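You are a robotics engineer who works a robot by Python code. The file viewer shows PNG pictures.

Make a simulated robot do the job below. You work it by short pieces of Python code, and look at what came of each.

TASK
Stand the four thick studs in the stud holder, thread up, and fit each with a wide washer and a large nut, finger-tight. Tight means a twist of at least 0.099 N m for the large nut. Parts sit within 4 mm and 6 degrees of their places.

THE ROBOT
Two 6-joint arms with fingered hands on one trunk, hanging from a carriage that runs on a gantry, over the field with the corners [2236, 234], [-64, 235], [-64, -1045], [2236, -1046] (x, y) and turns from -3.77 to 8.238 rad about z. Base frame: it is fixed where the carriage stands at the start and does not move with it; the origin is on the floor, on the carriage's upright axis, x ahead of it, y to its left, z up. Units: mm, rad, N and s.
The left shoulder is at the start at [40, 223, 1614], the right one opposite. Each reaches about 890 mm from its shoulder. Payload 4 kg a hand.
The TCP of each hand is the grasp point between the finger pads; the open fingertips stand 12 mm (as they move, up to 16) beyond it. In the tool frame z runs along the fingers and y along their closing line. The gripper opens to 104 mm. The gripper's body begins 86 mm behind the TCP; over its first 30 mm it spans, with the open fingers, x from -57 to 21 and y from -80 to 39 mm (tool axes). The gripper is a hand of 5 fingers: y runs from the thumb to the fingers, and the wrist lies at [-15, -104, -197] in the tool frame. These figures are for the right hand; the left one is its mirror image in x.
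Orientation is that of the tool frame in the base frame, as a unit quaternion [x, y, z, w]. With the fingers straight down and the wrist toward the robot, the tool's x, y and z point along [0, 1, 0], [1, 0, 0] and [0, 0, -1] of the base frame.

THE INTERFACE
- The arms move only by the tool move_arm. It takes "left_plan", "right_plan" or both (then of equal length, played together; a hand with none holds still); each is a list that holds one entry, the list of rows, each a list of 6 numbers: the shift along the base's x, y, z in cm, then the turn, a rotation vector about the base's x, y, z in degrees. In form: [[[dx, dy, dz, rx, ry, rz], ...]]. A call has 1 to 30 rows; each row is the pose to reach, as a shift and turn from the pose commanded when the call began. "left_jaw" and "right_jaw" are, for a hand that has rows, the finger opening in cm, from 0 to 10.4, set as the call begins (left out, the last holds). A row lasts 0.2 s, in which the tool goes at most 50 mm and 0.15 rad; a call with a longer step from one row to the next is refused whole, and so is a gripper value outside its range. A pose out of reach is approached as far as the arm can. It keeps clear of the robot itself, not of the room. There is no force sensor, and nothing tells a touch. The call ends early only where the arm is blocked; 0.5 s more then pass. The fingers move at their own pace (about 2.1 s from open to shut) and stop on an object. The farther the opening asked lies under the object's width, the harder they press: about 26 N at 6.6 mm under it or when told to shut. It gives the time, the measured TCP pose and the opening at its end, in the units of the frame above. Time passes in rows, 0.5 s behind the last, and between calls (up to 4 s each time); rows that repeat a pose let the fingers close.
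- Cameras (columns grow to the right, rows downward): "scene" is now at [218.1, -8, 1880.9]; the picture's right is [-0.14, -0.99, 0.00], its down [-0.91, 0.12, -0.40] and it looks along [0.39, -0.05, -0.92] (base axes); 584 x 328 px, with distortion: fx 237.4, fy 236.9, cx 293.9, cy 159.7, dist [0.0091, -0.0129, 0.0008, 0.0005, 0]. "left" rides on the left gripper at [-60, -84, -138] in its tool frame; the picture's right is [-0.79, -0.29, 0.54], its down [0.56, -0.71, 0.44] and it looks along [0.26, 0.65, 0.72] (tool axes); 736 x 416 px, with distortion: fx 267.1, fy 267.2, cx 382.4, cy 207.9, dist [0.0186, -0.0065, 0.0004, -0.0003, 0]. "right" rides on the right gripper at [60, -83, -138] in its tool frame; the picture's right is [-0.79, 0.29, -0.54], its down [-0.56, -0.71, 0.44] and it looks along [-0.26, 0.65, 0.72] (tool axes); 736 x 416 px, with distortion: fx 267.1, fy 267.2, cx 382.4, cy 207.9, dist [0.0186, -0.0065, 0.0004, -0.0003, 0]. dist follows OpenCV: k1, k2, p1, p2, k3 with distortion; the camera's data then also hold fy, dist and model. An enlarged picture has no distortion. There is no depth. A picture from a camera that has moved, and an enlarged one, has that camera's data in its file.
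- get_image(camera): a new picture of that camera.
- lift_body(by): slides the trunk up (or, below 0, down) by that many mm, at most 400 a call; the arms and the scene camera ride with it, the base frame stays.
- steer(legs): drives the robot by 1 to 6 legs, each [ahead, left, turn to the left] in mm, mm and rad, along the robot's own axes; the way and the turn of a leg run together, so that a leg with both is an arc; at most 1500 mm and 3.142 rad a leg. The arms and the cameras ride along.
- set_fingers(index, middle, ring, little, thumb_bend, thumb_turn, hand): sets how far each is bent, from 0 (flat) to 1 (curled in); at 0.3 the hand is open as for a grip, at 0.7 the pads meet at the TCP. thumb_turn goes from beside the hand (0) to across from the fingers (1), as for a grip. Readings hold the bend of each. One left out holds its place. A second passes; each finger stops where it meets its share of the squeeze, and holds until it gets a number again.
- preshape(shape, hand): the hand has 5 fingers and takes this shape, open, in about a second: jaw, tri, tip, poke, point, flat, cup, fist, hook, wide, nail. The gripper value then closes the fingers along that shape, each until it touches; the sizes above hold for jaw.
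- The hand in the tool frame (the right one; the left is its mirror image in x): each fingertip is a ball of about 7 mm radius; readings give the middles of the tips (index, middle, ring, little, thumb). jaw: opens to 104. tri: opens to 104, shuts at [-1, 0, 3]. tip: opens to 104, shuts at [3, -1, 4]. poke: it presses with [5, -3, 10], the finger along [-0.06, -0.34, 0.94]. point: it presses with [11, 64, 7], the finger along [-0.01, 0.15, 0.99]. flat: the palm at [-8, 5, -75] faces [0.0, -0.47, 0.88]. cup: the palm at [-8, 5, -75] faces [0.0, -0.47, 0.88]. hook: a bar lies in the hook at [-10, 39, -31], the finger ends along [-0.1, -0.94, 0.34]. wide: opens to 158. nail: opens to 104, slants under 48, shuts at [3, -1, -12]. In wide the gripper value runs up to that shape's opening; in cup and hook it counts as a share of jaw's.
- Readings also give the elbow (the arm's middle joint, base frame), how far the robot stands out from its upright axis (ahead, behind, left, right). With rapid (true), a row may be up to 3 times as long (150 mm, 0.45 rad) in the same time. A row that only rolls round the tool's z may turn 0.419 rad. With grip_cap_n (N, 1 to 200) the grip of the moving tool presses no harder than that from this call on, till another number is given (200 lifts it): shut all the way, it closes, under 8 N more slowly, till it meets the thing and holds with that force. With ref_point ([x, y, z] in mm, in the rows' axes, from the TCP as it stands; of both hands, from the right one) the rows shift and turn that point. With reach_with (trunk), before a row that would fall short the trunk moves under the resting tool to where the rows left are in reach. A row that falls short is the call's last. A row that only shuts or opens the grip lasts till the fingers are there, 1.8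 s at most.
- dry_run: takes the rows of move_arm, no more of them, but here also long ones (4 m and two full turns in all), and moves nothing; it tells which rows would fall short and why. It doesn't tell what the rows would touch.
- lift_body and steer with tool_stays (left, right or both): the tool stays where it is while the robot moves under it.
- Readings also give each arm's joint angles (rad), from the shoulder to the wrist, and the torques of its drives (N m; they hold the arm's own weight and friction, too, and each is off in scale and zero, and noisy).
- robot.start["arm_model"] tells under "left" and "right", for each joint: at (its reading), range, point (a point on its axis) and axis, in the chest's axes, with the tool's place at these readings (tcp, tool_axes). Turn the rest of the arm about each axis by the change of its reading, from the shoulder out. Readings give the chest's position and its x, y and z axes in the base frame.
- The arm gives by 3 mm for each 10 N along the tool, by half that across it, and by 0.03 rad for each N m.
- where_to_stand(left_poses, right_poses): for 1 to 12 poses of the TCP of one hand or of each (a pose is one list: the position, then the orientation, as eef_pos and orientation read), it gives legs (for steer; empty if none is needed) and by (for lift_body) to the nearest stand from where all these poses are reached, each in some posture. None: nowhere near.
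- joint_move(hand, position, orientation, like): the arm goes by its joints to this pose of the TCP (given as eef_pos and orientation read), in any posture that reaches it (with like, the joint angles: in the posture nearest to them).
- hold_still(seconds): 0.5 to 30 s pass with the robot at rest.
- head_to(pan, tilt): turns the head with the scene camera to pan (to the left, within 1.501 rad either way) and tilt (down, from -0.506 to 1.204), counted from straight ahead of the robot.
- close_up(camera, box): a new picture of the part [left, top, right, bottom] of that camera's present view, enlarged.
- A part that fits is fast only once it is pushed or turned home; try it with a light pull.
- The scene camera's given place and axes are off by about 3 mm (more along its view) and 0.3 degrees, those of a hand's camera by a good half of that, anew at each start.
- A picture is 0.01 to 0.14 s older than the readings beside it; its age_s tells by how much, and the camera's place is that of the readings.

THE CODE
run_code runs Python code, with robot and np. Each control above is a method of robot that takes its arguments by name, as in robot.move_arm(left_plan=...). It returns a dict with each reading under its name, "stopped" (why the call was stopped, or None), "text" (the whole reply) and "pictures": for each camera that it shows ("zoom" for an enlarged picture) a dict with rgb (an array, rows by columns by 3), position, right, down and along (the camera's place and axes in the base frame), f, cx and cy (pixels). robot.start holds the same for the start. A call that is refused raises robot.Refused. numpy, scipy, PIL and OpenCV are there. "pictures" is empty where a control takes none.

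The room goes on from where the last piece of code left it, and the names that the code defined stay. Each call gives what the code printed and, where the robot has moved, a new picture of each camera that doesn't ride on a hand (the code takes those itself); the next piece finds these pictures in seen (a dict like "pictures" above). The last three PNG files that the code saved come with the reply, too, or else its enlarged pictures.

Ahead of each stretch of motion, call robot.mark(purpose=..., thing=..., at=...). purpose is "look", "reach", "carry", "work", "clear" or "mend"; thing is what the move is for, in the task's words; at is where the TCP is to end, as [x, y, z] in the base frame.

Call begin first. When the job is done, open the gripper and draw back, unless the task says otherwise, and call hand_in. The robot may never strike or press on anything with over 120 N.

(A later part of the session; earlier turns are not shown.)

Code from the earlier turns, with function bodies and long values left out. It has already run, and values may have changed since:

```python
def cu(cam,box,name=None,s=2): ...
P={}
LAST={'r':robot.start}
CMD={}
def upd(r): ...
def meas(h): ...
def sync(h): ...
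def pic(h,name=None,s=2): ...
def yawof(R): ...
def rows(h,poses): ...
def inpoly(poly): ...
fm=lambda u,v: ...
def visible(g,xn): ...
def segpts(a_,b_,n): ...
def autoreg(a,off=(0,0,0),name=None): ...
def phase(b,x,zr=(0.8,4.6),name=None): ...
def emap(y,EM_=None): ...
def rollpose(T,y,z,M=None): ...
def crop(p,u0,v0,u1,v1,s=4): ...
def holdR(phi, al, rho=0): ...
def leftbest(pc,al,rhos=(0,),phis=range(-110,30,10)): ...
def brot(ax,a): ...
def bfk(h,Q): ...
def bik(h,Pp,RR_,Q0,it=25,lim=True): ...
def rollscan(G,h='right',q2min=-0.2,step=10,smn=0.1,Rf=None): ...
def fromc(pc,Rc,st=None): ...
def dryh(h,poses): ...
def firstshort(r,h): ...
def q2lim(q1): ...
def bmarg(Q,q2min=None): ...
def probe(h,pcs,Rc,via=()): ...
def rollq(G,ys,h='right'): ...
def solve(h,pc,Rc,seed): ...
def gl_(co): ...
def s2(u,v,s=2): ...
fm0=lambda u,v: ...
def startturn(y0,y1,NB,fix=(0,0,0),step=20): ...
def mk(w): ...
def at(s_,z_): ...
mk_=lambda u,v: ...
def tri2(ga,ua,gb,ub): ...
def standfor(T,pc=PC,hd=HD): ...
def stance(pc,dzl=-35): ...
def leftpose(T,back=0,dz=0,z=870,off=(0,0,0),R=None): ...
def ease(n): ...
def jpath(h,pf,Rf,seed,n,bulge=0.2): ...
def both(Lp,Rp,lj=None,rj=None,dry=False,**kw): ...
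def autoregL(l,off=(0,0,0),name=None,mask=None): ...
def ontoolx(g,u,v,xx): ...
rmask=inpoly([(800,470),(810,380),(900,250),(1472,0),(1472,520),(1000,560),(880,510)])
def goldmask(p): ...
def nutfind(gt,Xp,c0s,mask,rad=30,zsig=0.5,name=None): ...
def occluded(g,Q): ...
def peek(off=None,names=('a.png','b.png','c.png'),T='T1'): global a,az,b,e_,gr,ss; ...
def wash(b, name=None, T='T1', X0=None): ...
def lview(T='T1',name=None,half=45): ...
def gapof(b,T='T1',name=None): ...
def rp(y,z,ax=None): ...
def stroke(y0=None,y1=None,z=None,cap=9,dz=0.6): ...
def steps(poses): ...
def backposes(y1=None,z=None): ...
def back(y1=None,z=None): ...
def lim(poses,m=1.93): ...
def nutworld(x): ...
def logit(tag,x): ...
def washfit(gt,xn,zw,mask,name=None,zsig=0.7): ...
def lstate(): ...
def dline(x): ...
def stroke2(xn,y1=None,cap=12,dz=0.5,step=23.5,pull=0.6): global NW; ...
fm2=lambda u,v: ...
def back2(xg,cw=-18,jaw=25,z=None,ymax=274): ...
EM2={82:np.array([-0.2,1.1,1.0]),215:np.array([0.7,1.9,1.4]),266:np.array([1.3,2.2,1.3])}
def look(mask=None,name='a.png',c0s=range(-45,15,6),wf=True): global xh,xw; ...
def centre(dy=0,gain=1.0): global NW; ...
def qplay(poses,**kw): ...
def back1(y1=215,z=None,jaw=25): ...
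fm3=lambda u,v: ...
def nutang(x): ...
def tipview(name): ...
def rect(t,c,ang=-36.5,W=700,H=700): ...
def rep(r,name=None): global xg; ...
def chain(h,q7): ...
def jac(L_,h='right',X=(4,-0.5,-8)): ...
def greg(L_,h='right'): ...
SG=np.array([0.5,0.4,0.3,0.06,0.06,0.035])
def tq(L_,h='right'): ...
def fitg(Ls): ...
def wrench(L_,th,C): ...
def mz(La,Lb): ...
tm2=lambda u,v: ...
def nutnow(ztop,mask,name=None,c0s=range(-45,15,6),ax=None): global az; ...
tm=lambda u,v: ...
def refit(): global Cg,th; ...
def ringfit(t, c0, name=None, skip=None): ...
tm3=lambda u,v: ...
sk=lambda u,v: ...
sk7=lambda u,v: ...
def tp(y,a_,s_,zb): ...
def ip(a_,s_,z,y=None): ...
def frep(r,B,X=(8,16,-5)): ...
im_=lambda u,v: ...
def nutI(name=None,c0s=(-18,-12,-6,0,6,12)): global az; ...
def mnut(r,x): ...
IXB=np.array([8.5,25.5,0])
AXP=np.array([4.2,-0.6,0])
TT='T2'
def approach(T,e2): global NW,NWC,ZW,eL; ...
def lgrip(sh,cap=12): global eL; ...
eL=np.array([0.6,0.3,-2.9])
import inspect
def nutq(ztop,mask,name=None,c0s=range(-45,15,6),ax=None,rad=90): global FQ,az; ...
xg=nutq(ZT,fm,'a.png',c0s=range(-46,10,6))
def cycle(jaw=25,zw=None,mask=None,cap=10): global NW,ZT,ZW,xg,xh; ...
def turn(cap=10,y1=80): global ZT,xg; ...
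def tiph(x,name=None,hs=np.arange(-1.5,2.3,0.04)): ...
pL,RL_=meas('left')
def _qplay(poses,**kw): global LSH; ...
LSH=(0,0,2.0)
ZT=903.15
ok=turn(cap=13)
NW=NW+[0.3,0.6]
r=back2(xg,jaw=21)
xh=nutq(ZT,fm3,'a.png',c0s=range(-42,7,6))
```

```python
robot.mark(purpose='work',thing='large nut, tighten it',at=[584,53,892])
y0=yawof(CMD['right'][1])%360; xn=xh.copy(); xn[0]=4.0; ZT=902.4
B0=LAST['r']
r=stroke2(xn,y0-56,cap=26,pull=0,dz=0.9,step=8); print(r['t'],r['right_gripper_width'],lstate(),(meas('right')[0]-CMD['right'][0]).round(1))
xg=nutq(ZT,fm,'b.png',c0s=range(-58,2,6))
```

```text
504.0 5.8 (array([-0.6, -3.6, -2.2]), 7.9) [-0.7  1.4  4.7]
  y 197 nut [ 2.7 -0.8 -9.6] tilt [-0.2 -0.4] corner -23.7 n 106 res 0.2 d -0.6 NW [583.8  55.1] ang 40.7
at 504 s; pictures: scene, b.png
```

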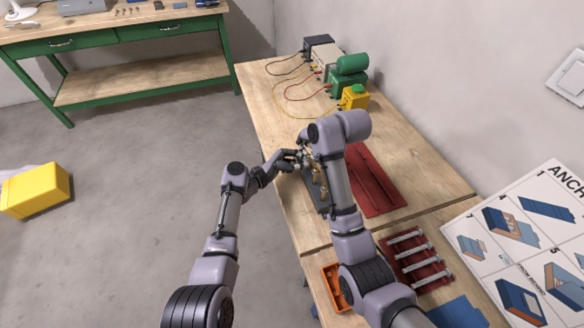

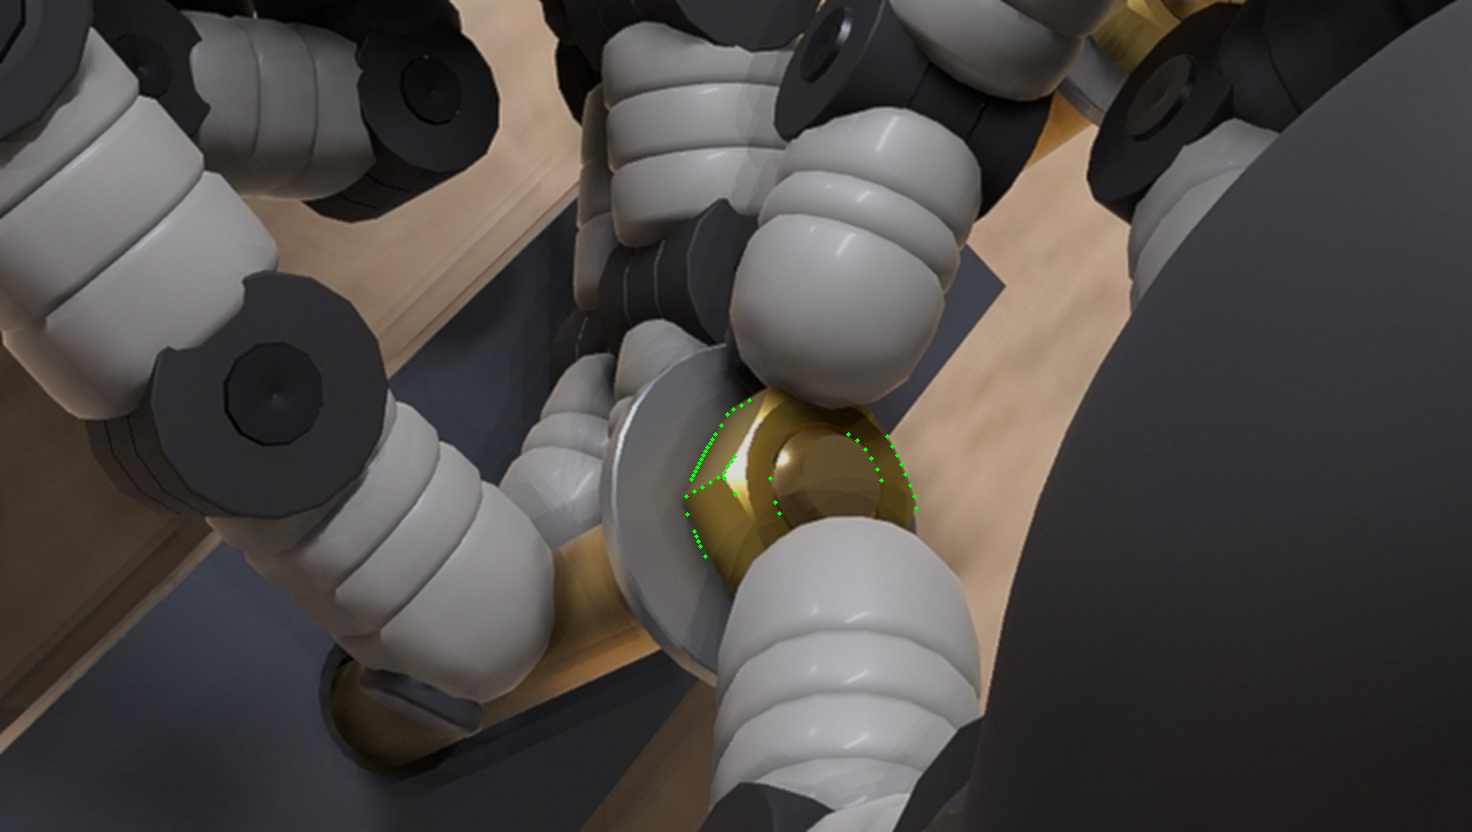

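```python
t=cu('left',[400,212,460,246],'a.png'); print(r['left_fingertips'],r['right_fingertips'])
```

```text
[[-6.1, 10.7, 3.1], [9.0, 10.2, 3.1], [27.0, -4.7, -61.8], [42.3, -8.5, -66.5], [-0.1, -9.2, 2.5]] [[7.2, 9.0, -10.7], [-9.6, -1.5, -58.9], [-26.6, -4.5, -64.8], [-42.6, -7.5, -71.4], [-0.4, -13.5, -13.8]]
at 504 s; pictures: a.png
```

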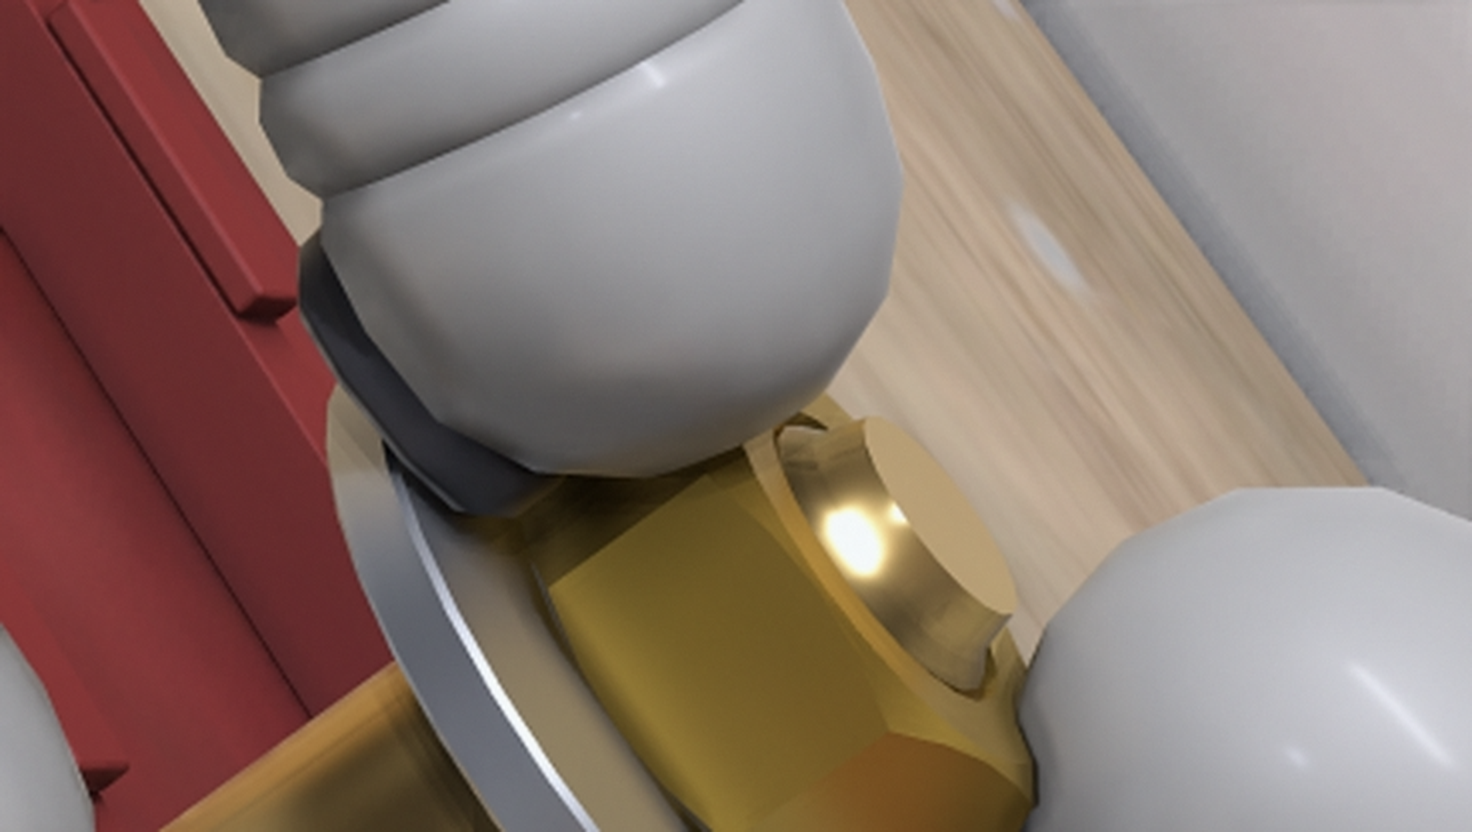

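```python
x=ringfit(t,(940,517),'a.png')
```

```text
h 1.853 dist 174.9 tilt [2.  1.1] n 157 res 0.2
at 504 s; pictures: a.png
```

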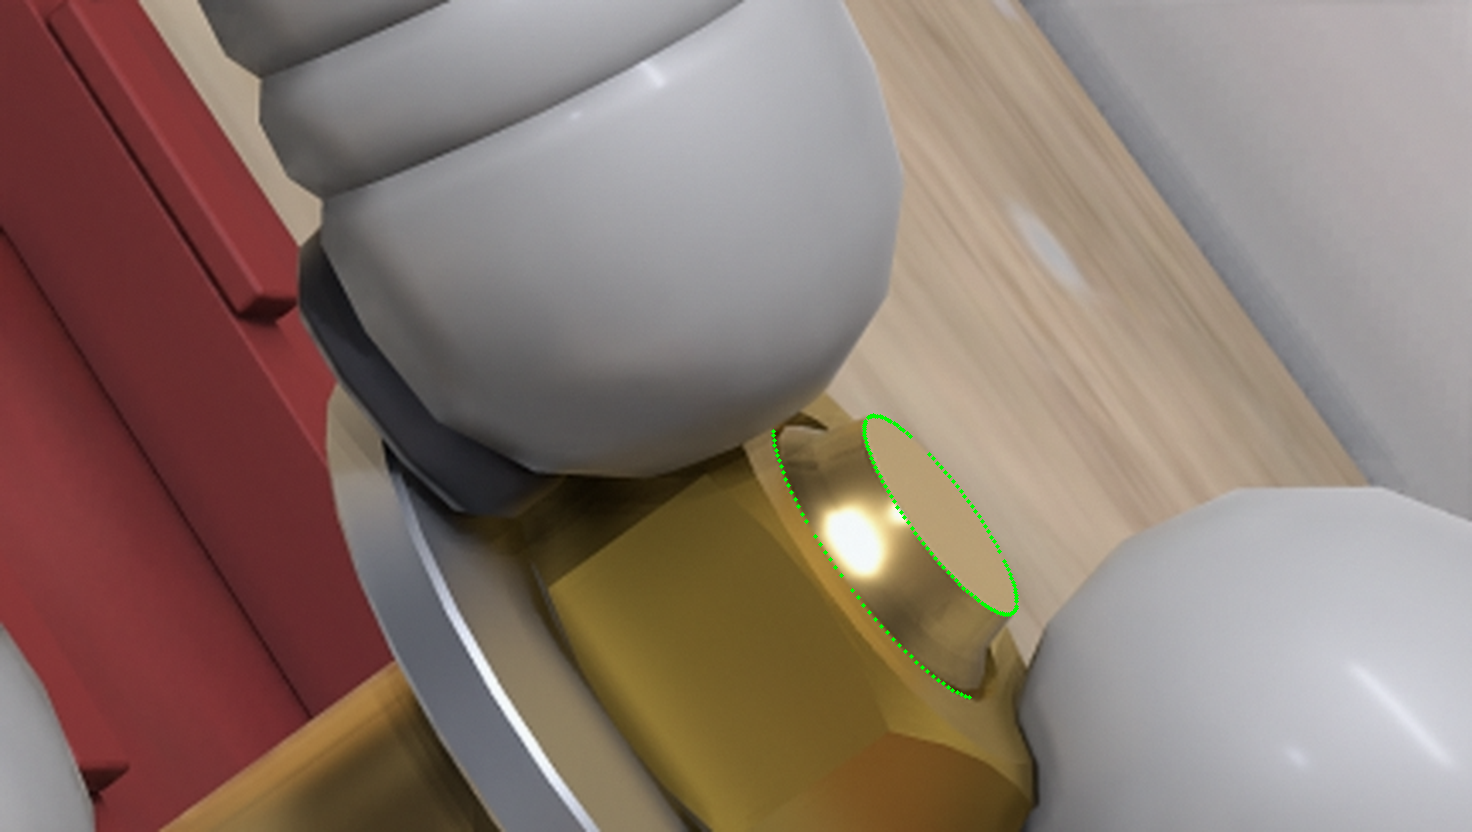

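```python
print(mnut(r,xg), tq(r), tq(B0))
```

```text
[-2.81 -3.6   2.9   0.02 -0.07  0.12] [12.73  0.69  5.37 -1.64 -0.19 -0.07] [17.09  0.42  6.52 -0.02  0.25  0.02]
at 504 s; pictures: none, as the robot has not moved
```

```python
y0=yawof(CMD['right'][1])%360; xn=xg.copy(); xn[:2]=(3.6,-0.8)
r=stroke2(xn,y0-23,cap=26,pull=0,dz=0.0,step=6); print(r['t'],r['right_gripper_width'],lstate(),(meas('right')[0]-CMD['right'][0]).round(1),r['right_fingertips'][0],r['right_fingertips'][4])
xg=nutq(ZT,fm,'b.png',c0s=range(-58,2,6)); print(mnut(r,xg),tq(r))
t=cu('left',[400,212,460,246],'a.png')
```

```text
505.4 5.5 (array([-1. , -4. , -2.1]), 7.1) [-0.2  0.6  4.9] [6.6, 10.3, -11.1] [-0.4, -13.5, -13.8]
  y 174 nut [ 2.9 -0.6 -9.6] tilt [-1.   0.3] corner -23.3 n 103 res 0.16 d -0.4 NW [583.9  55. ] ang 17.3
[-4.13 -6.1   1.02 -0.02 -0.07  0.14] [11.79 -0.25  6.01 -2.   -0.67 -0.11]
at 505 s; pictures: scene, b.png, a.png
```

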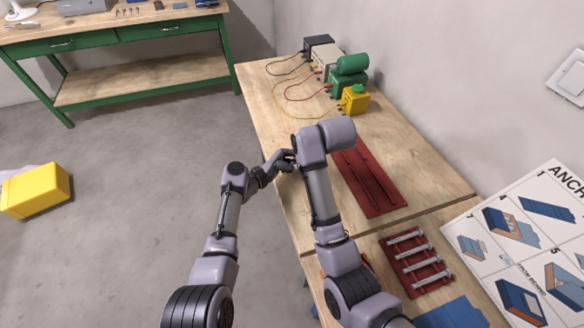

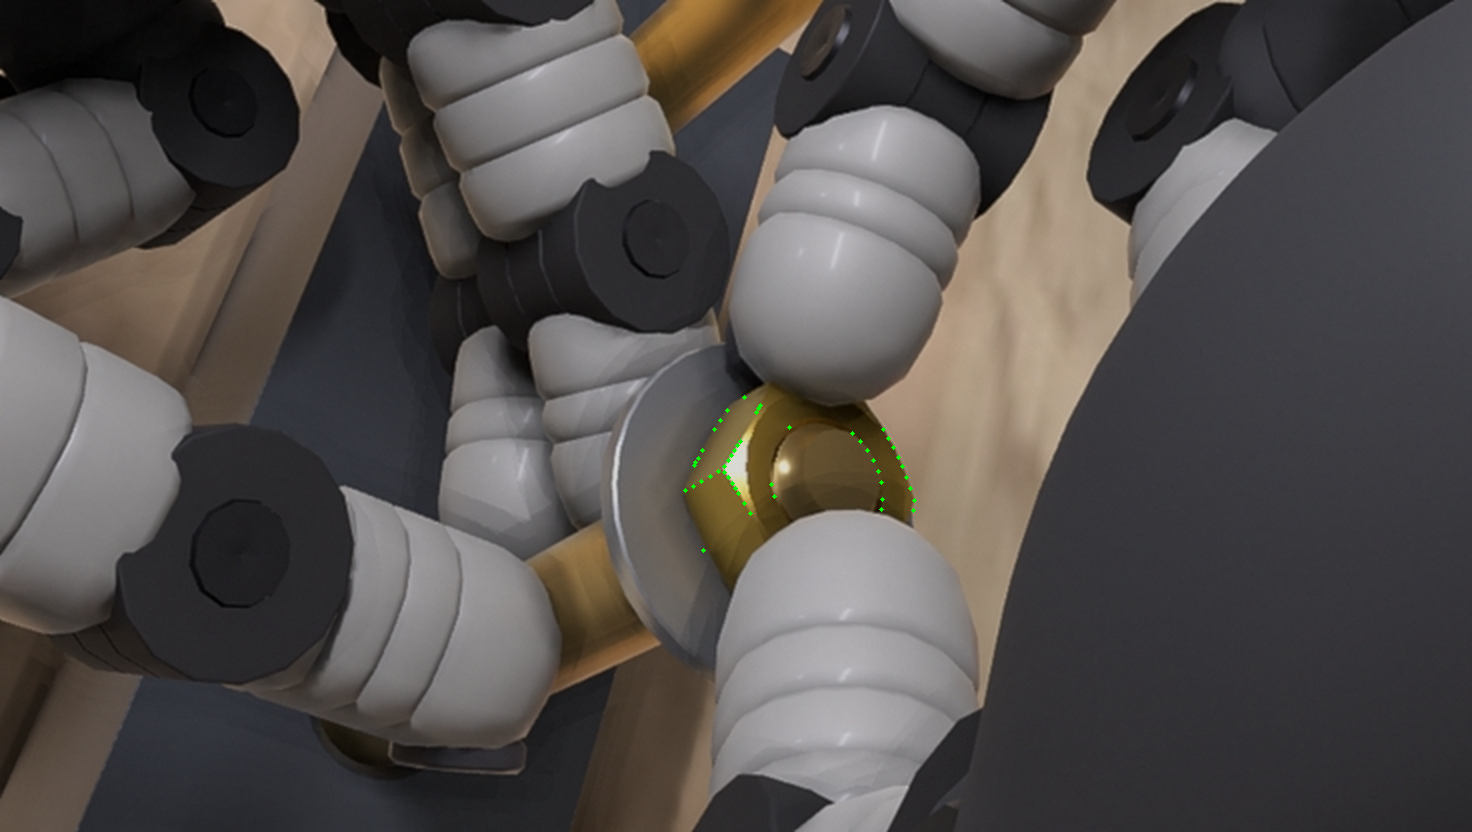

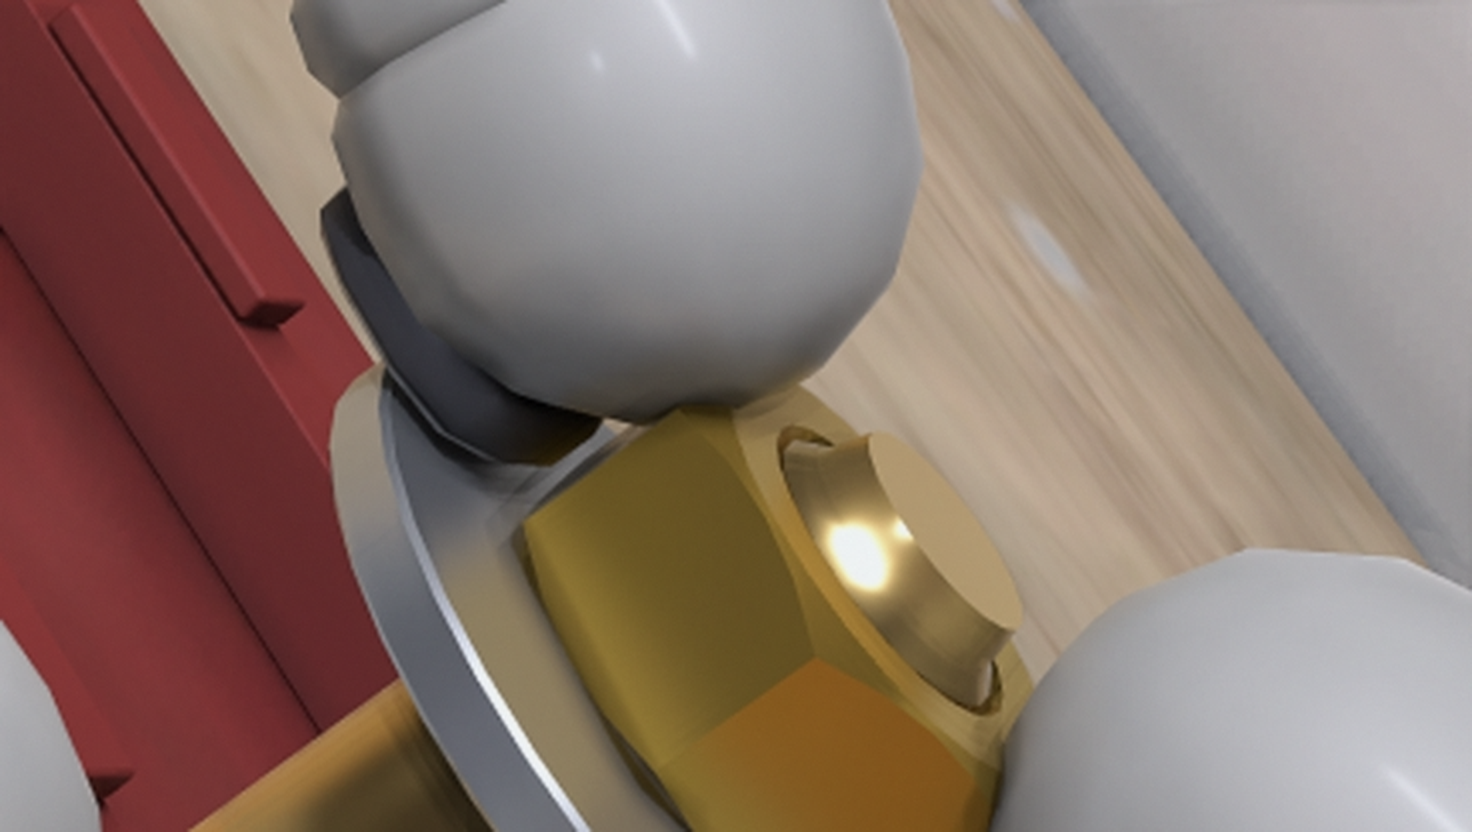

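```python
x=ringfit(t,(945,532),'a.png'); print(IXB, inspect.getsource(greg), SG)
```

```text
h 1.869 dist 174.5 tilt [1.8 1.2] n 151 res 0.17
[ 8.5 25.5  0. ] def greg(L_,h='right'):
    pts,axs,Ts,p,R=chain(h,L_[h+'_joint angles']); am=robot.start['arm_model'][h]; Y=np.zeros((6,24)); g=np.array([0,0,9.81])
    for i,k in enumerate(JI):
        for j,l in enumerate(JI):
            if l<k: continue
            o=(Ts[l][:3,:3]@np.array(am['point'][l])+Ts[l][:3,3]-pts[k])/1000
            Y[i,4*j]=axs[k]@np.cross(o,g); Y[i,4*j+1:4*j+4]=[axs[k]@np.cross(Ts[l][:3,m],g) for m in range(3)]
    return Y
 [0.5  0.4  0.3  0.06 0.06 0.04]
at 505 s; pictures: a.png
```

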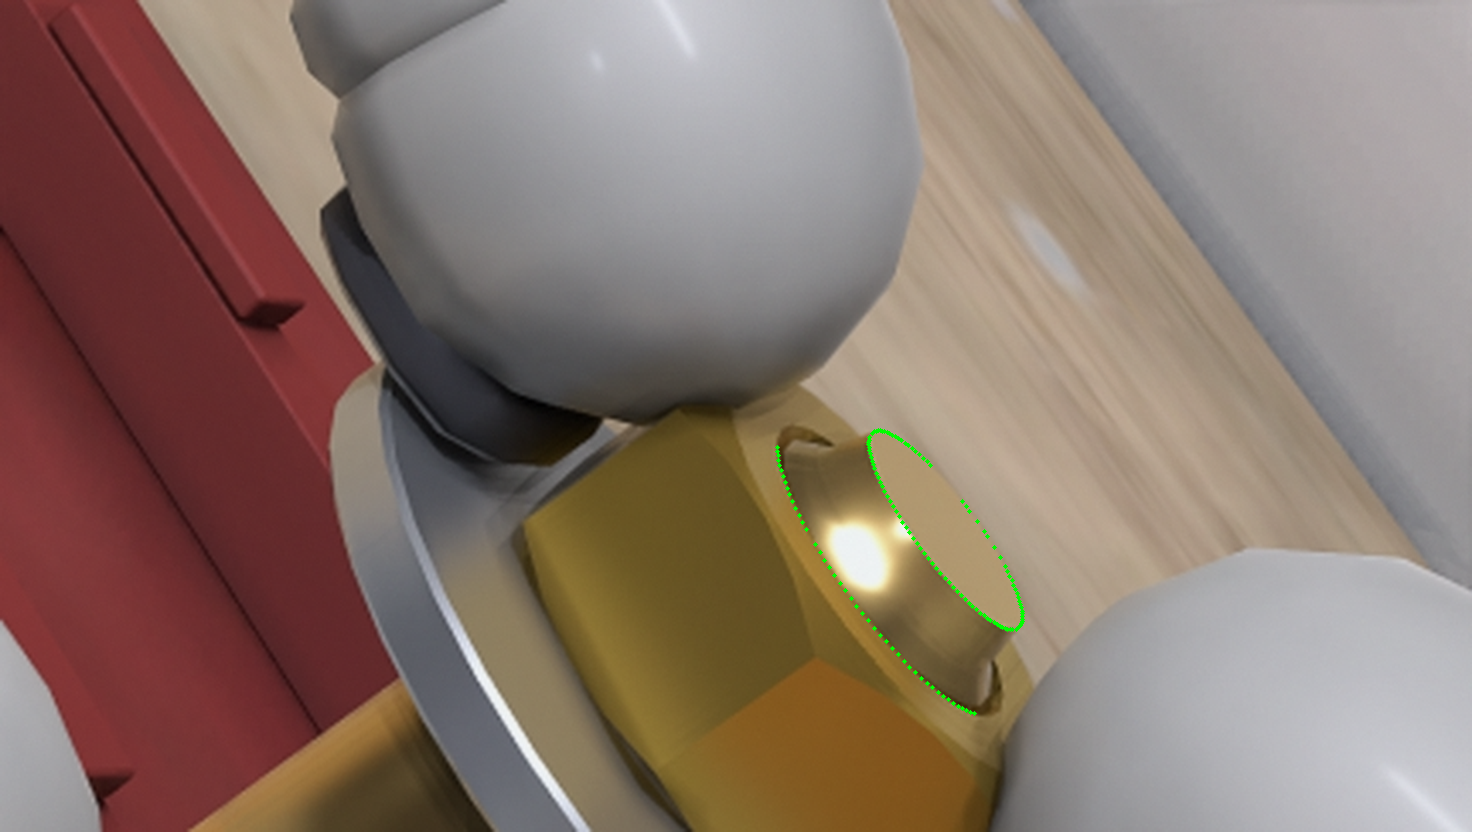

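```python
IXB=np.array([8.4,20.6,0]); HN=257.3; NW=np.array([583.8,54.4])
def toswipe(a_=15,z=895):
    p0,R0=CMD['right']; y0=yawof(R0)%360; n=max(3,int(np.ceil(abs(HN-y0)/21))); z0=p0[2]+emap(y0,EM2)[2]; A1=IXB-[0,a_,0]
    ps=[(p0,R0)]+[rp(y0+(HN-y0)*k/n,z0+(z-z0)*min(1,k/2),AXP+(A1-AXP)*k/n) for k in range(1,n+1)]
    return qplay(ps,jaw=27,grip_cap_n=200)
B1=toswipe(); print(B1['t'],B1['right_fingertips'],lstate(),(meas('right')[0]-CMD['right'][0]).round(1),(CMD['right'][0]-ip(15,0,895,HN)[0]).round(1))
xh=nutq(ZT,lambda u,v:False,'a.png',c0s=range(-30,31,6),ax=(8.4,5.6))
```

```text
508.2 [[8.0, 19.6, -11.5], [-10.4, -4.3, -47.2], [-25.9, -7.0, -54.7], [-42.3, -8.9, -62.8], [-0.1, -22.8, -12.9]] (array([-0.7, -3.7, -2.3]), 6.4) [0.6 3.6 3.1] [ 2.7 -0.1 -0.1]
  y 257 nut [ 5.3  7.7 -7.1] tilt [ 1.4 -2.4] corner -6.7 n 194 res 0.18 d -0.2 NW [583.   52.9] ang 24.0
at 508 s; pictures: scene, a.png
```

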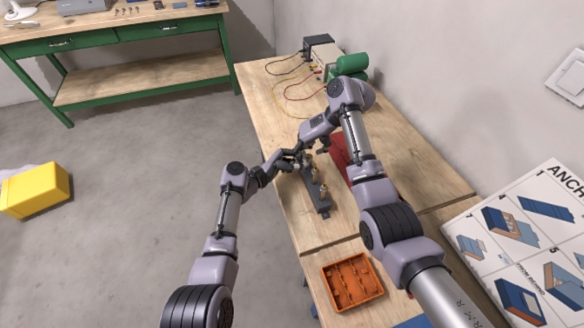

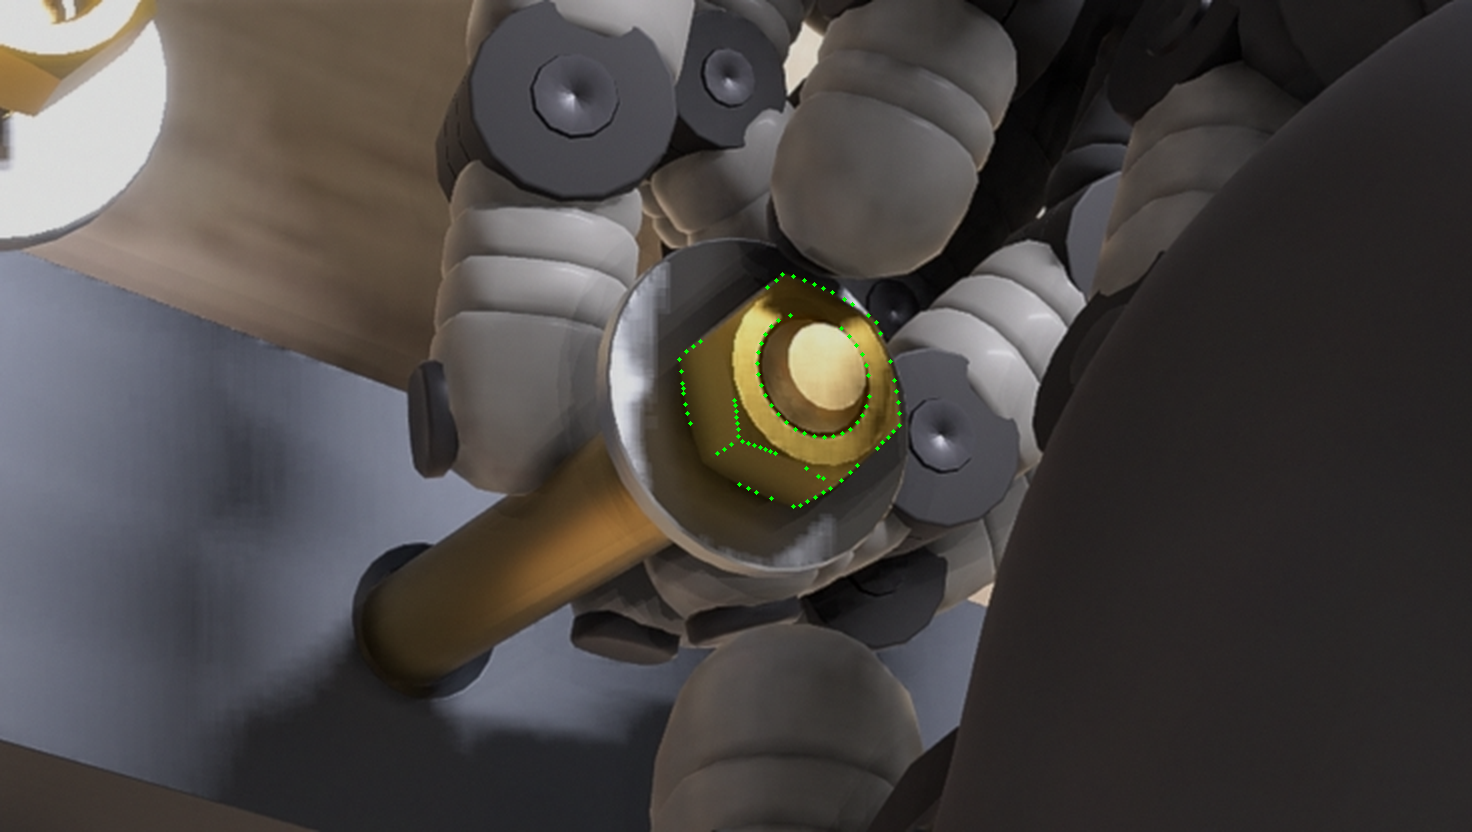

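```python
NW=nutworld(xh); HN=264.0; YY=260
ps=[ip(12,0,893.3,258.5),ip(10,0,892,YY),ip(6,0,891.5,YY),ip(0,0,891,YY),ip(-6,0,890.7,YY),ip(-12,0,890.5,YY),ip(-16.5,0.3,890.2,YY),ip(-19,0.5,890,YY)]
r=qplay(ps); F=frep(r,B1)
xs=nutq(ZT,lambda u,v:(u-860)**2+(v-130)**2<120**2,'a.png',c0s=range(-30,31,6),ax=(8,22)); t=cu('left',[380,200,480,256],'b.png')
```

```text
510.3 press 22.4 drag -0.3 down 6.8 | give n,t,z 12.4 0.4 8.0 index [8.9, 31.2, -8.9] 0.58 (array([-1.2, -6.2, -3.1]), 6.1)
  y 260 nut [  8.7  22.  -12.4] tilt [-2.9  3.8] corner 14.8 n 38 res 0.16 d -0.6 NW [584.6  70.4] ang 5.2
at 513 s; pictures: scene, a.png, b.png
```

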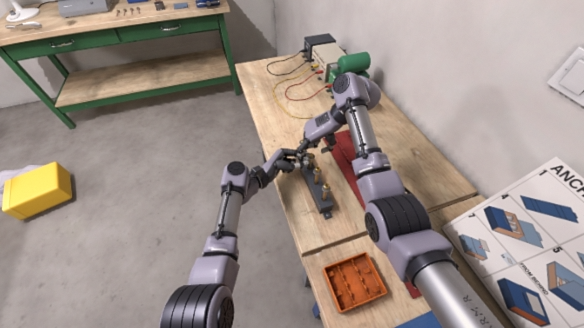

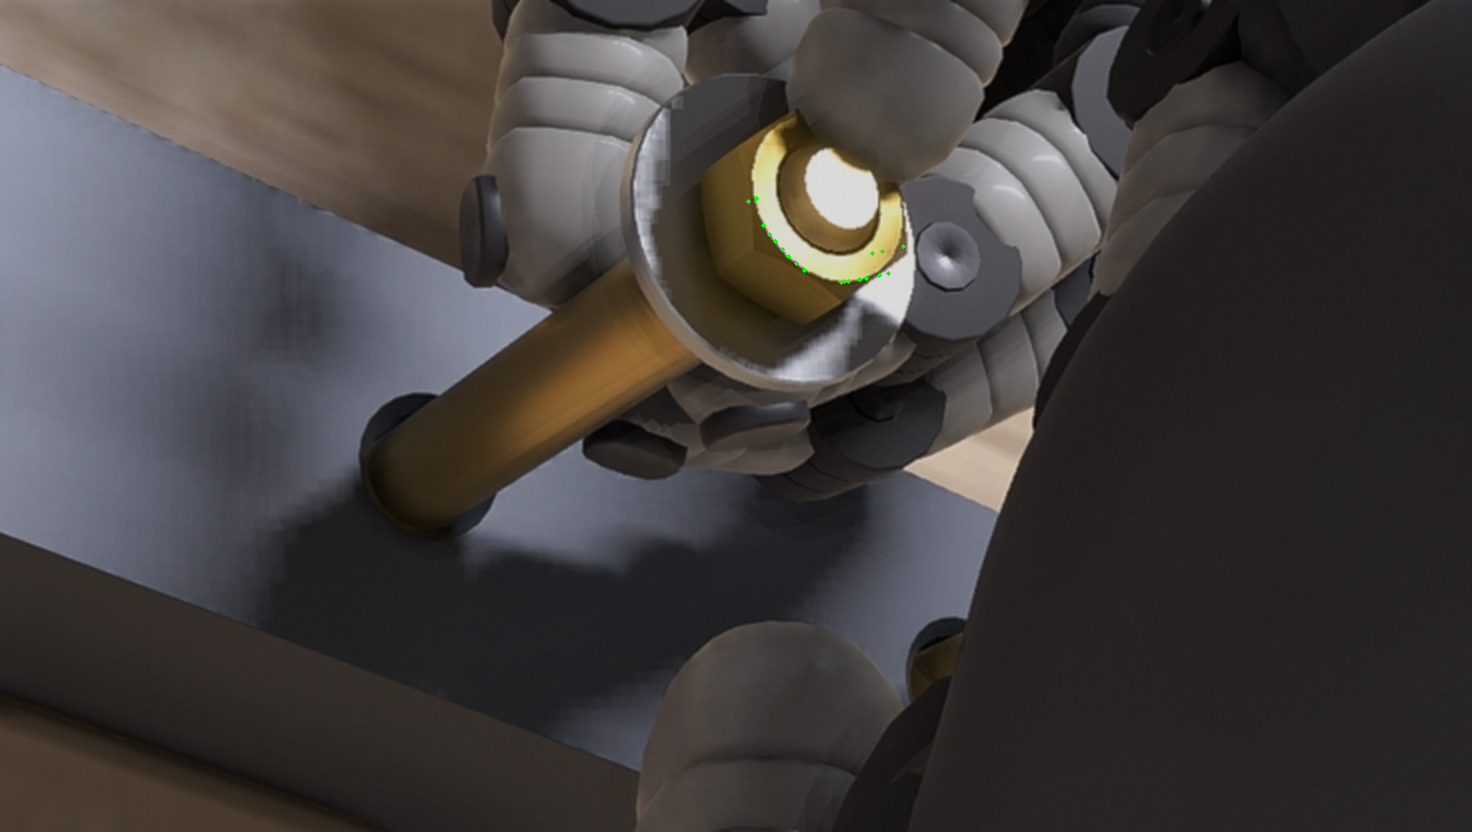

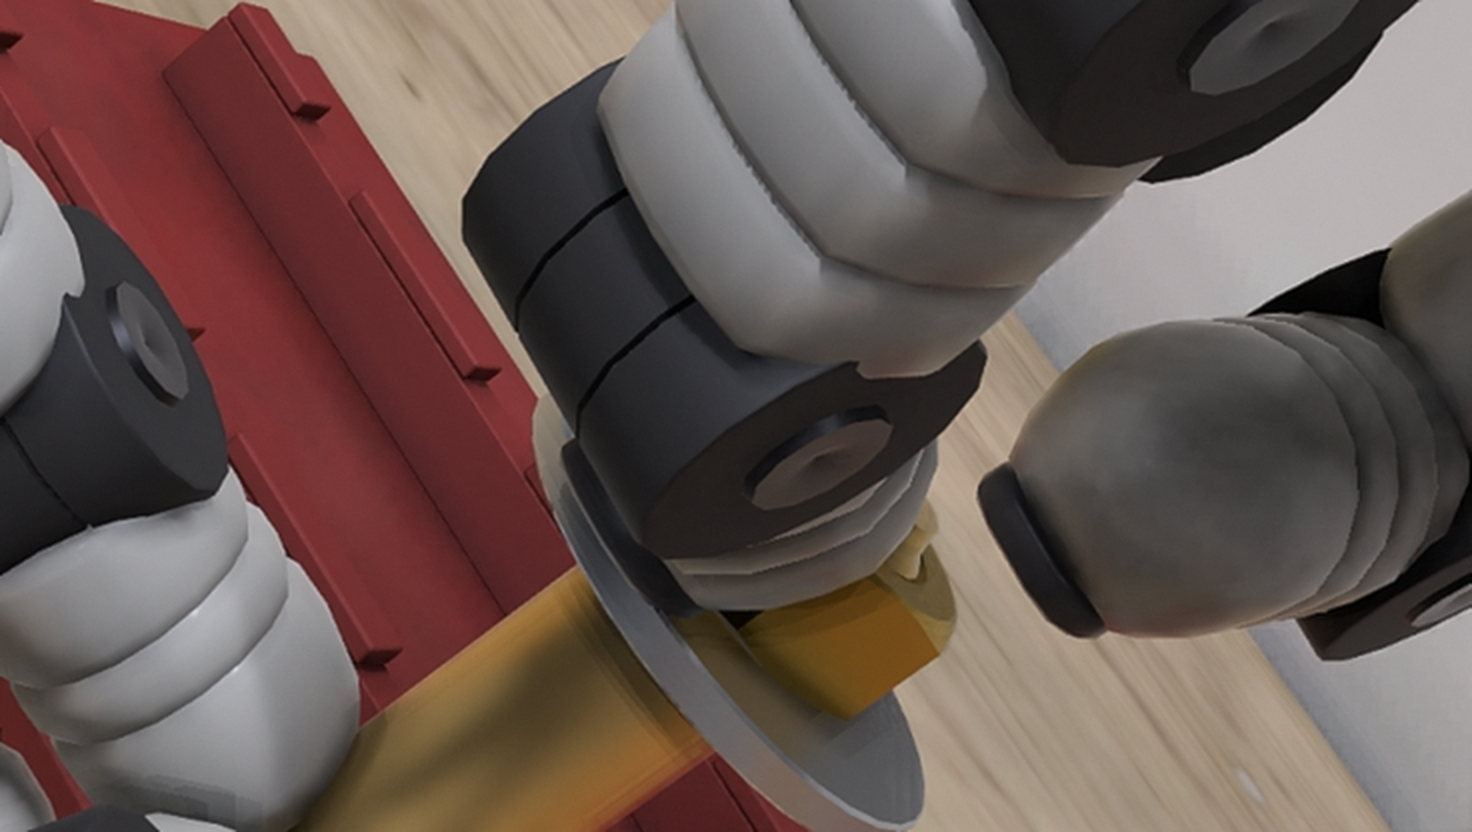

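```python
im2=lambda u,v:(u-885)**2+(v-75)**2<112**2
xs=nutq(ZT-6.4,im2,None,c0s=range(-30,31,6),ax=(8,22))
r=qplay([ip(-19.5,2.3,890,YY),ip(-20,4.2,890,YY),ip(-20.3,6,890,YY),ip(-20.5,7.5,890,YY)]); F=frep(r,B1)
xs=nutq(ZT-6.4,im2,'a.png',c0s=range(-30,31,6),ax=(6,22))
```

```text
y 260 nut [ 8.7 18.5 -9. ] tilt [ 0.1 -2.5] corner -4.2 n 163 res 0.17 d 0.2 NW [585.2  73.8] ang 24.2
518.4 press 31.5 drag 7.2 down 6.8 | give n,t,z 17.8 -2.3 5.2 index [8.2, 27.6, -11.5] 0.63 (array([-1.1, -9. , -2.3]), 4.3)
  y 260 nut [12.9 19.  -9.3] tilt [-0.2 -2.4] corner -2.0 n 168 res 0.19 d 4.1 NW [582.4  74.8] ang 22.0
at 519 s; pictures: scene, a.png
```

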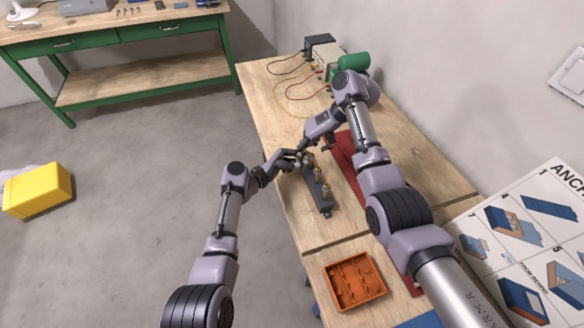

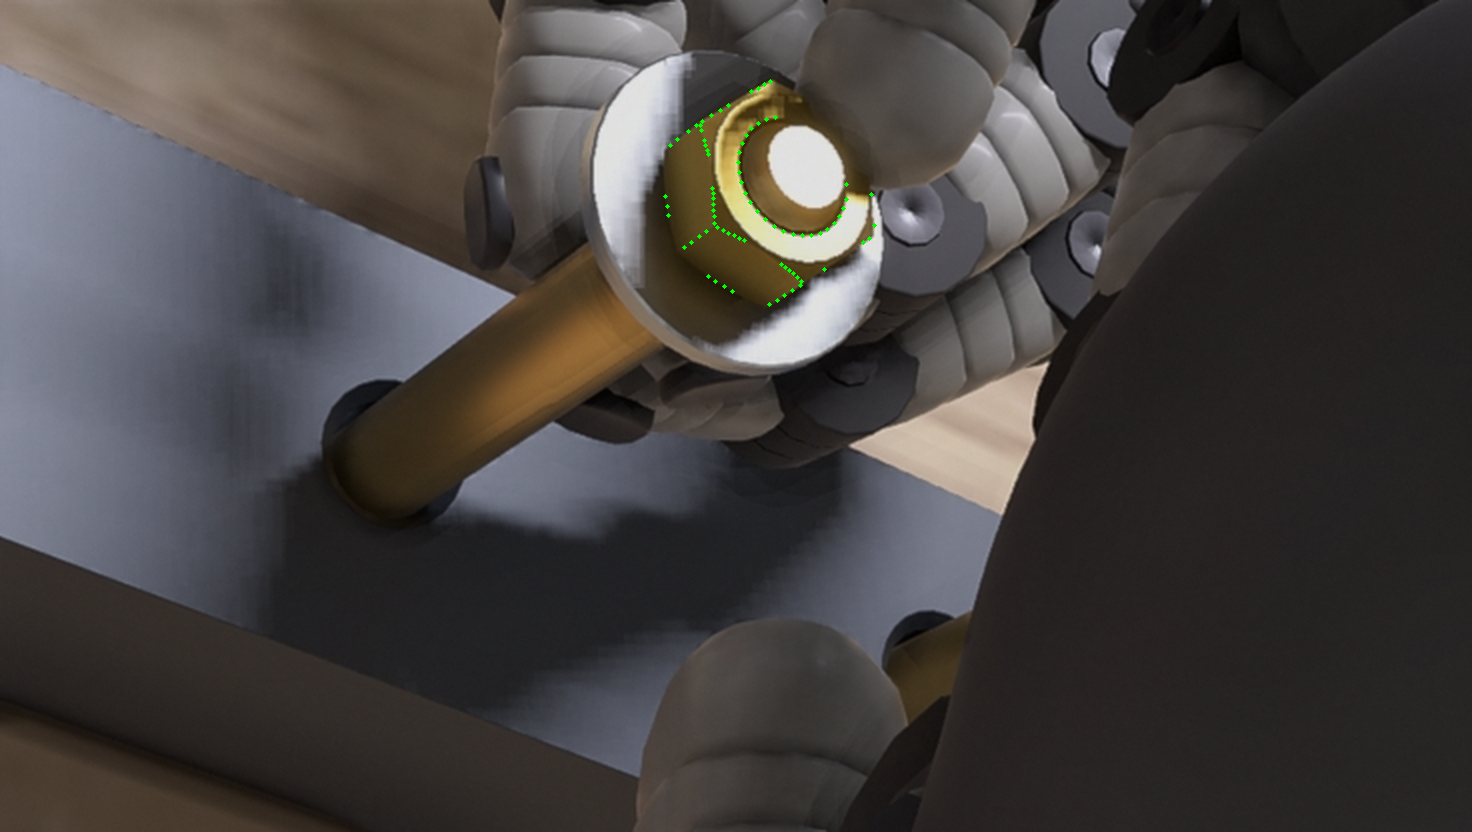

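```python
r=qplay([ip(-20,8.2,890,254),ip(-19.5,9,890,248)]); F=frep(r,B1)
xs=nutq(ZT-6.4,im2,'a.png',c0s=range(-36,20,6),ax=(11,20)); print(mnut(r,xs))
```

```text
522.0 press 27.7 drag 2.6 down 4.6 | give n,t,z 15.9 -0.9 5.2 index [7.9, 26.4, -11.9] 0.64 (array([-1.5, -8.5, -2.3]), 4.3)
  y 248 nut [14.5 18.3 -9.4] tilt [-1.2  1.3] corner -6.0 n 161 res 0.25 d 5.9 NW [582.7  73. ] ang 14.0
[ -9.87 -25.08   5.85   0.31  -0.1    0.27]
at 523 s; pictures: scene, a.png
```

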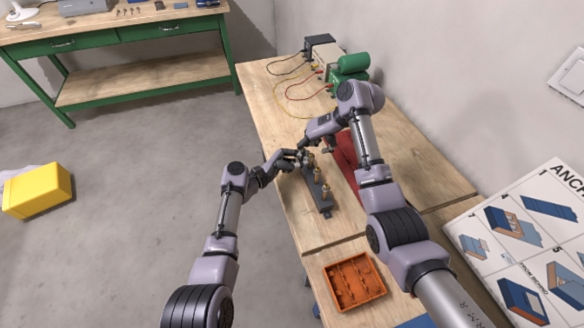

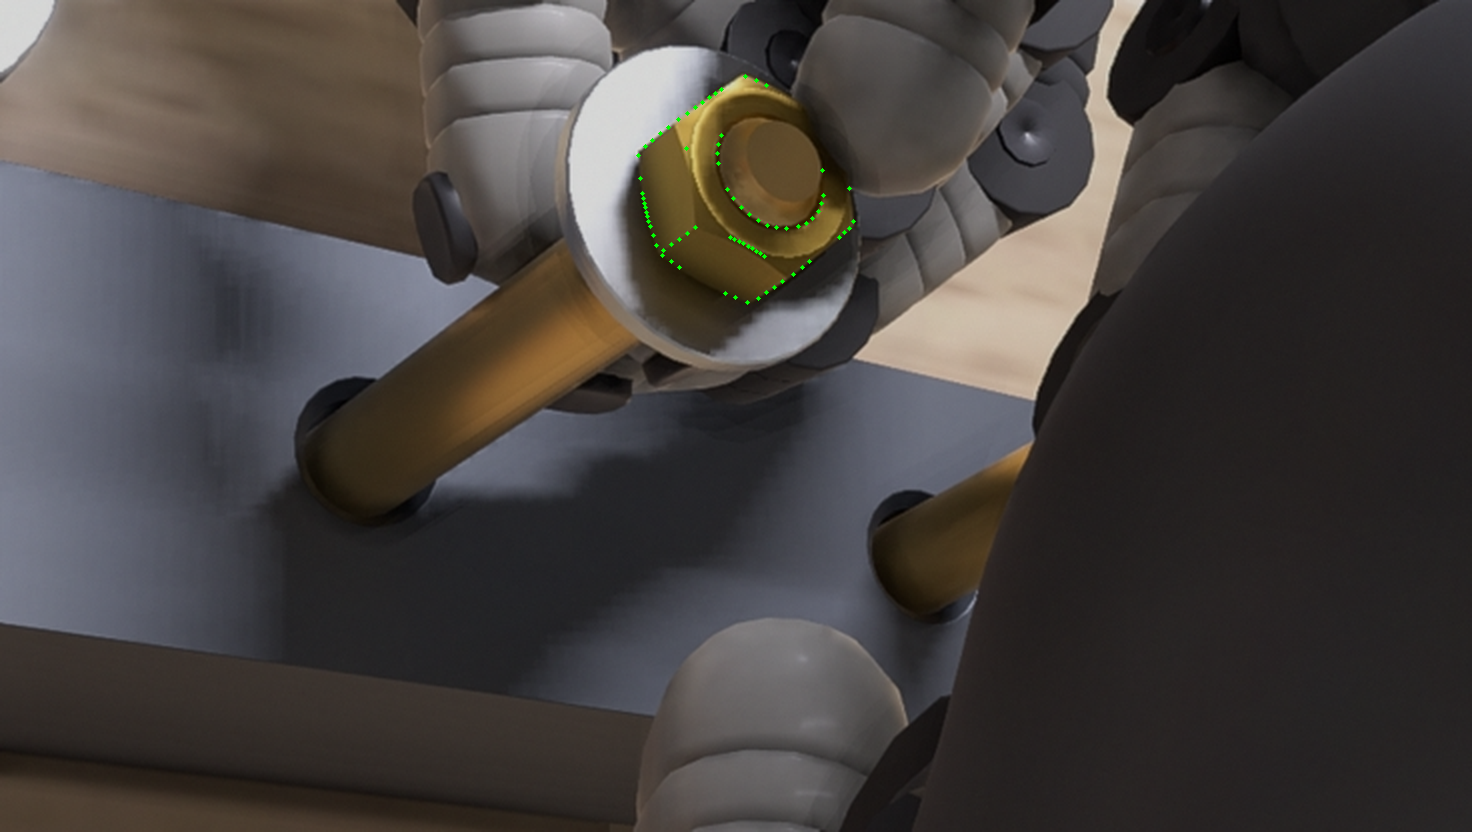

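```python
def release(s_,y,Tn):
    global NW
    pL,RL_=CMD['left']; Rp=[ip(-8,s_,891,y),ip(4,s_,892.5,y),ip(13,s_-1,896,y)]; p3=Rp[-1][0]
    NW=P[TT][:2].copy(); p1,R1=rp(y,927); Rp+=[(p3+(p1-p3)*np.array([f*f,f*f,f]),R1) for f in(0.35,0.7,0.92,1.0)]
    Lp=[(pL-RL_[:,2]*d,RL_) for d in(1,3,8,17,27,33,35)]
    robot.mark(purpose='clear',thing='large nut and its thick stud',at=p1.round().tolist())
    return both(Lp,Rp,lj=36,rj=27)
r=release(9,248,'T3'); print(r['t'],r['left_gripper_width'])
l=pic('left','a.png'); e2,gr=autoregL(l,eL,None,rmask)
```

```text
t=525.9 left p=[573.6  17.2 875.9] w=35.9 q=[ 0.87 -0.29  0.69  1.22 -0.96  0.01] err=[ 2.05 -0.5  -2.23] rot=[-0.07 -0.12 -0.48]
t=525.9 right p=[578.8  53.5 927.5] w=27.4 q=[ 1.01  0.04  1.13  0.67 -1.85 -0.99] err=[1.41 1.92 1.84] rot=[-0.02 -0.11 -0.26]
525.9 35.9
L true-cmd [ 1.19  0.58 -1.75] rot [-0.19  0.06 -0.19] n 125 res 0.2
at 526 s; pictures: scene, a.png
```

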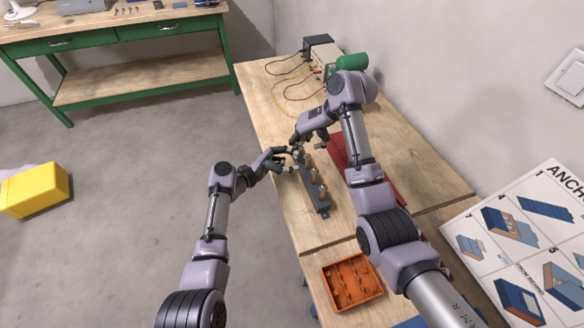

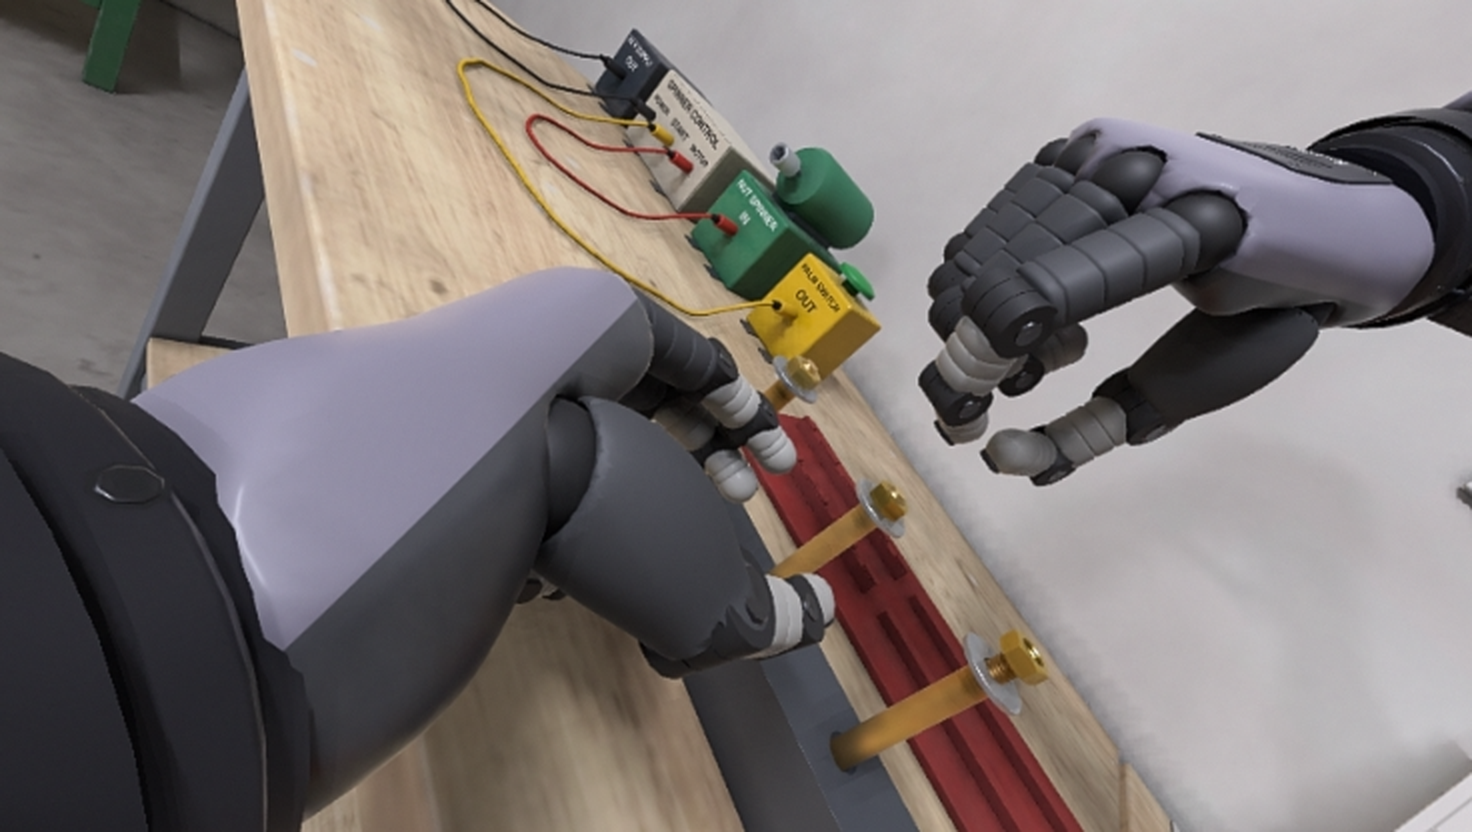

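```python
t=cu('left',[418,235,470,265],'a.png')
```

```text
at 526 s; pictures: a.png
```

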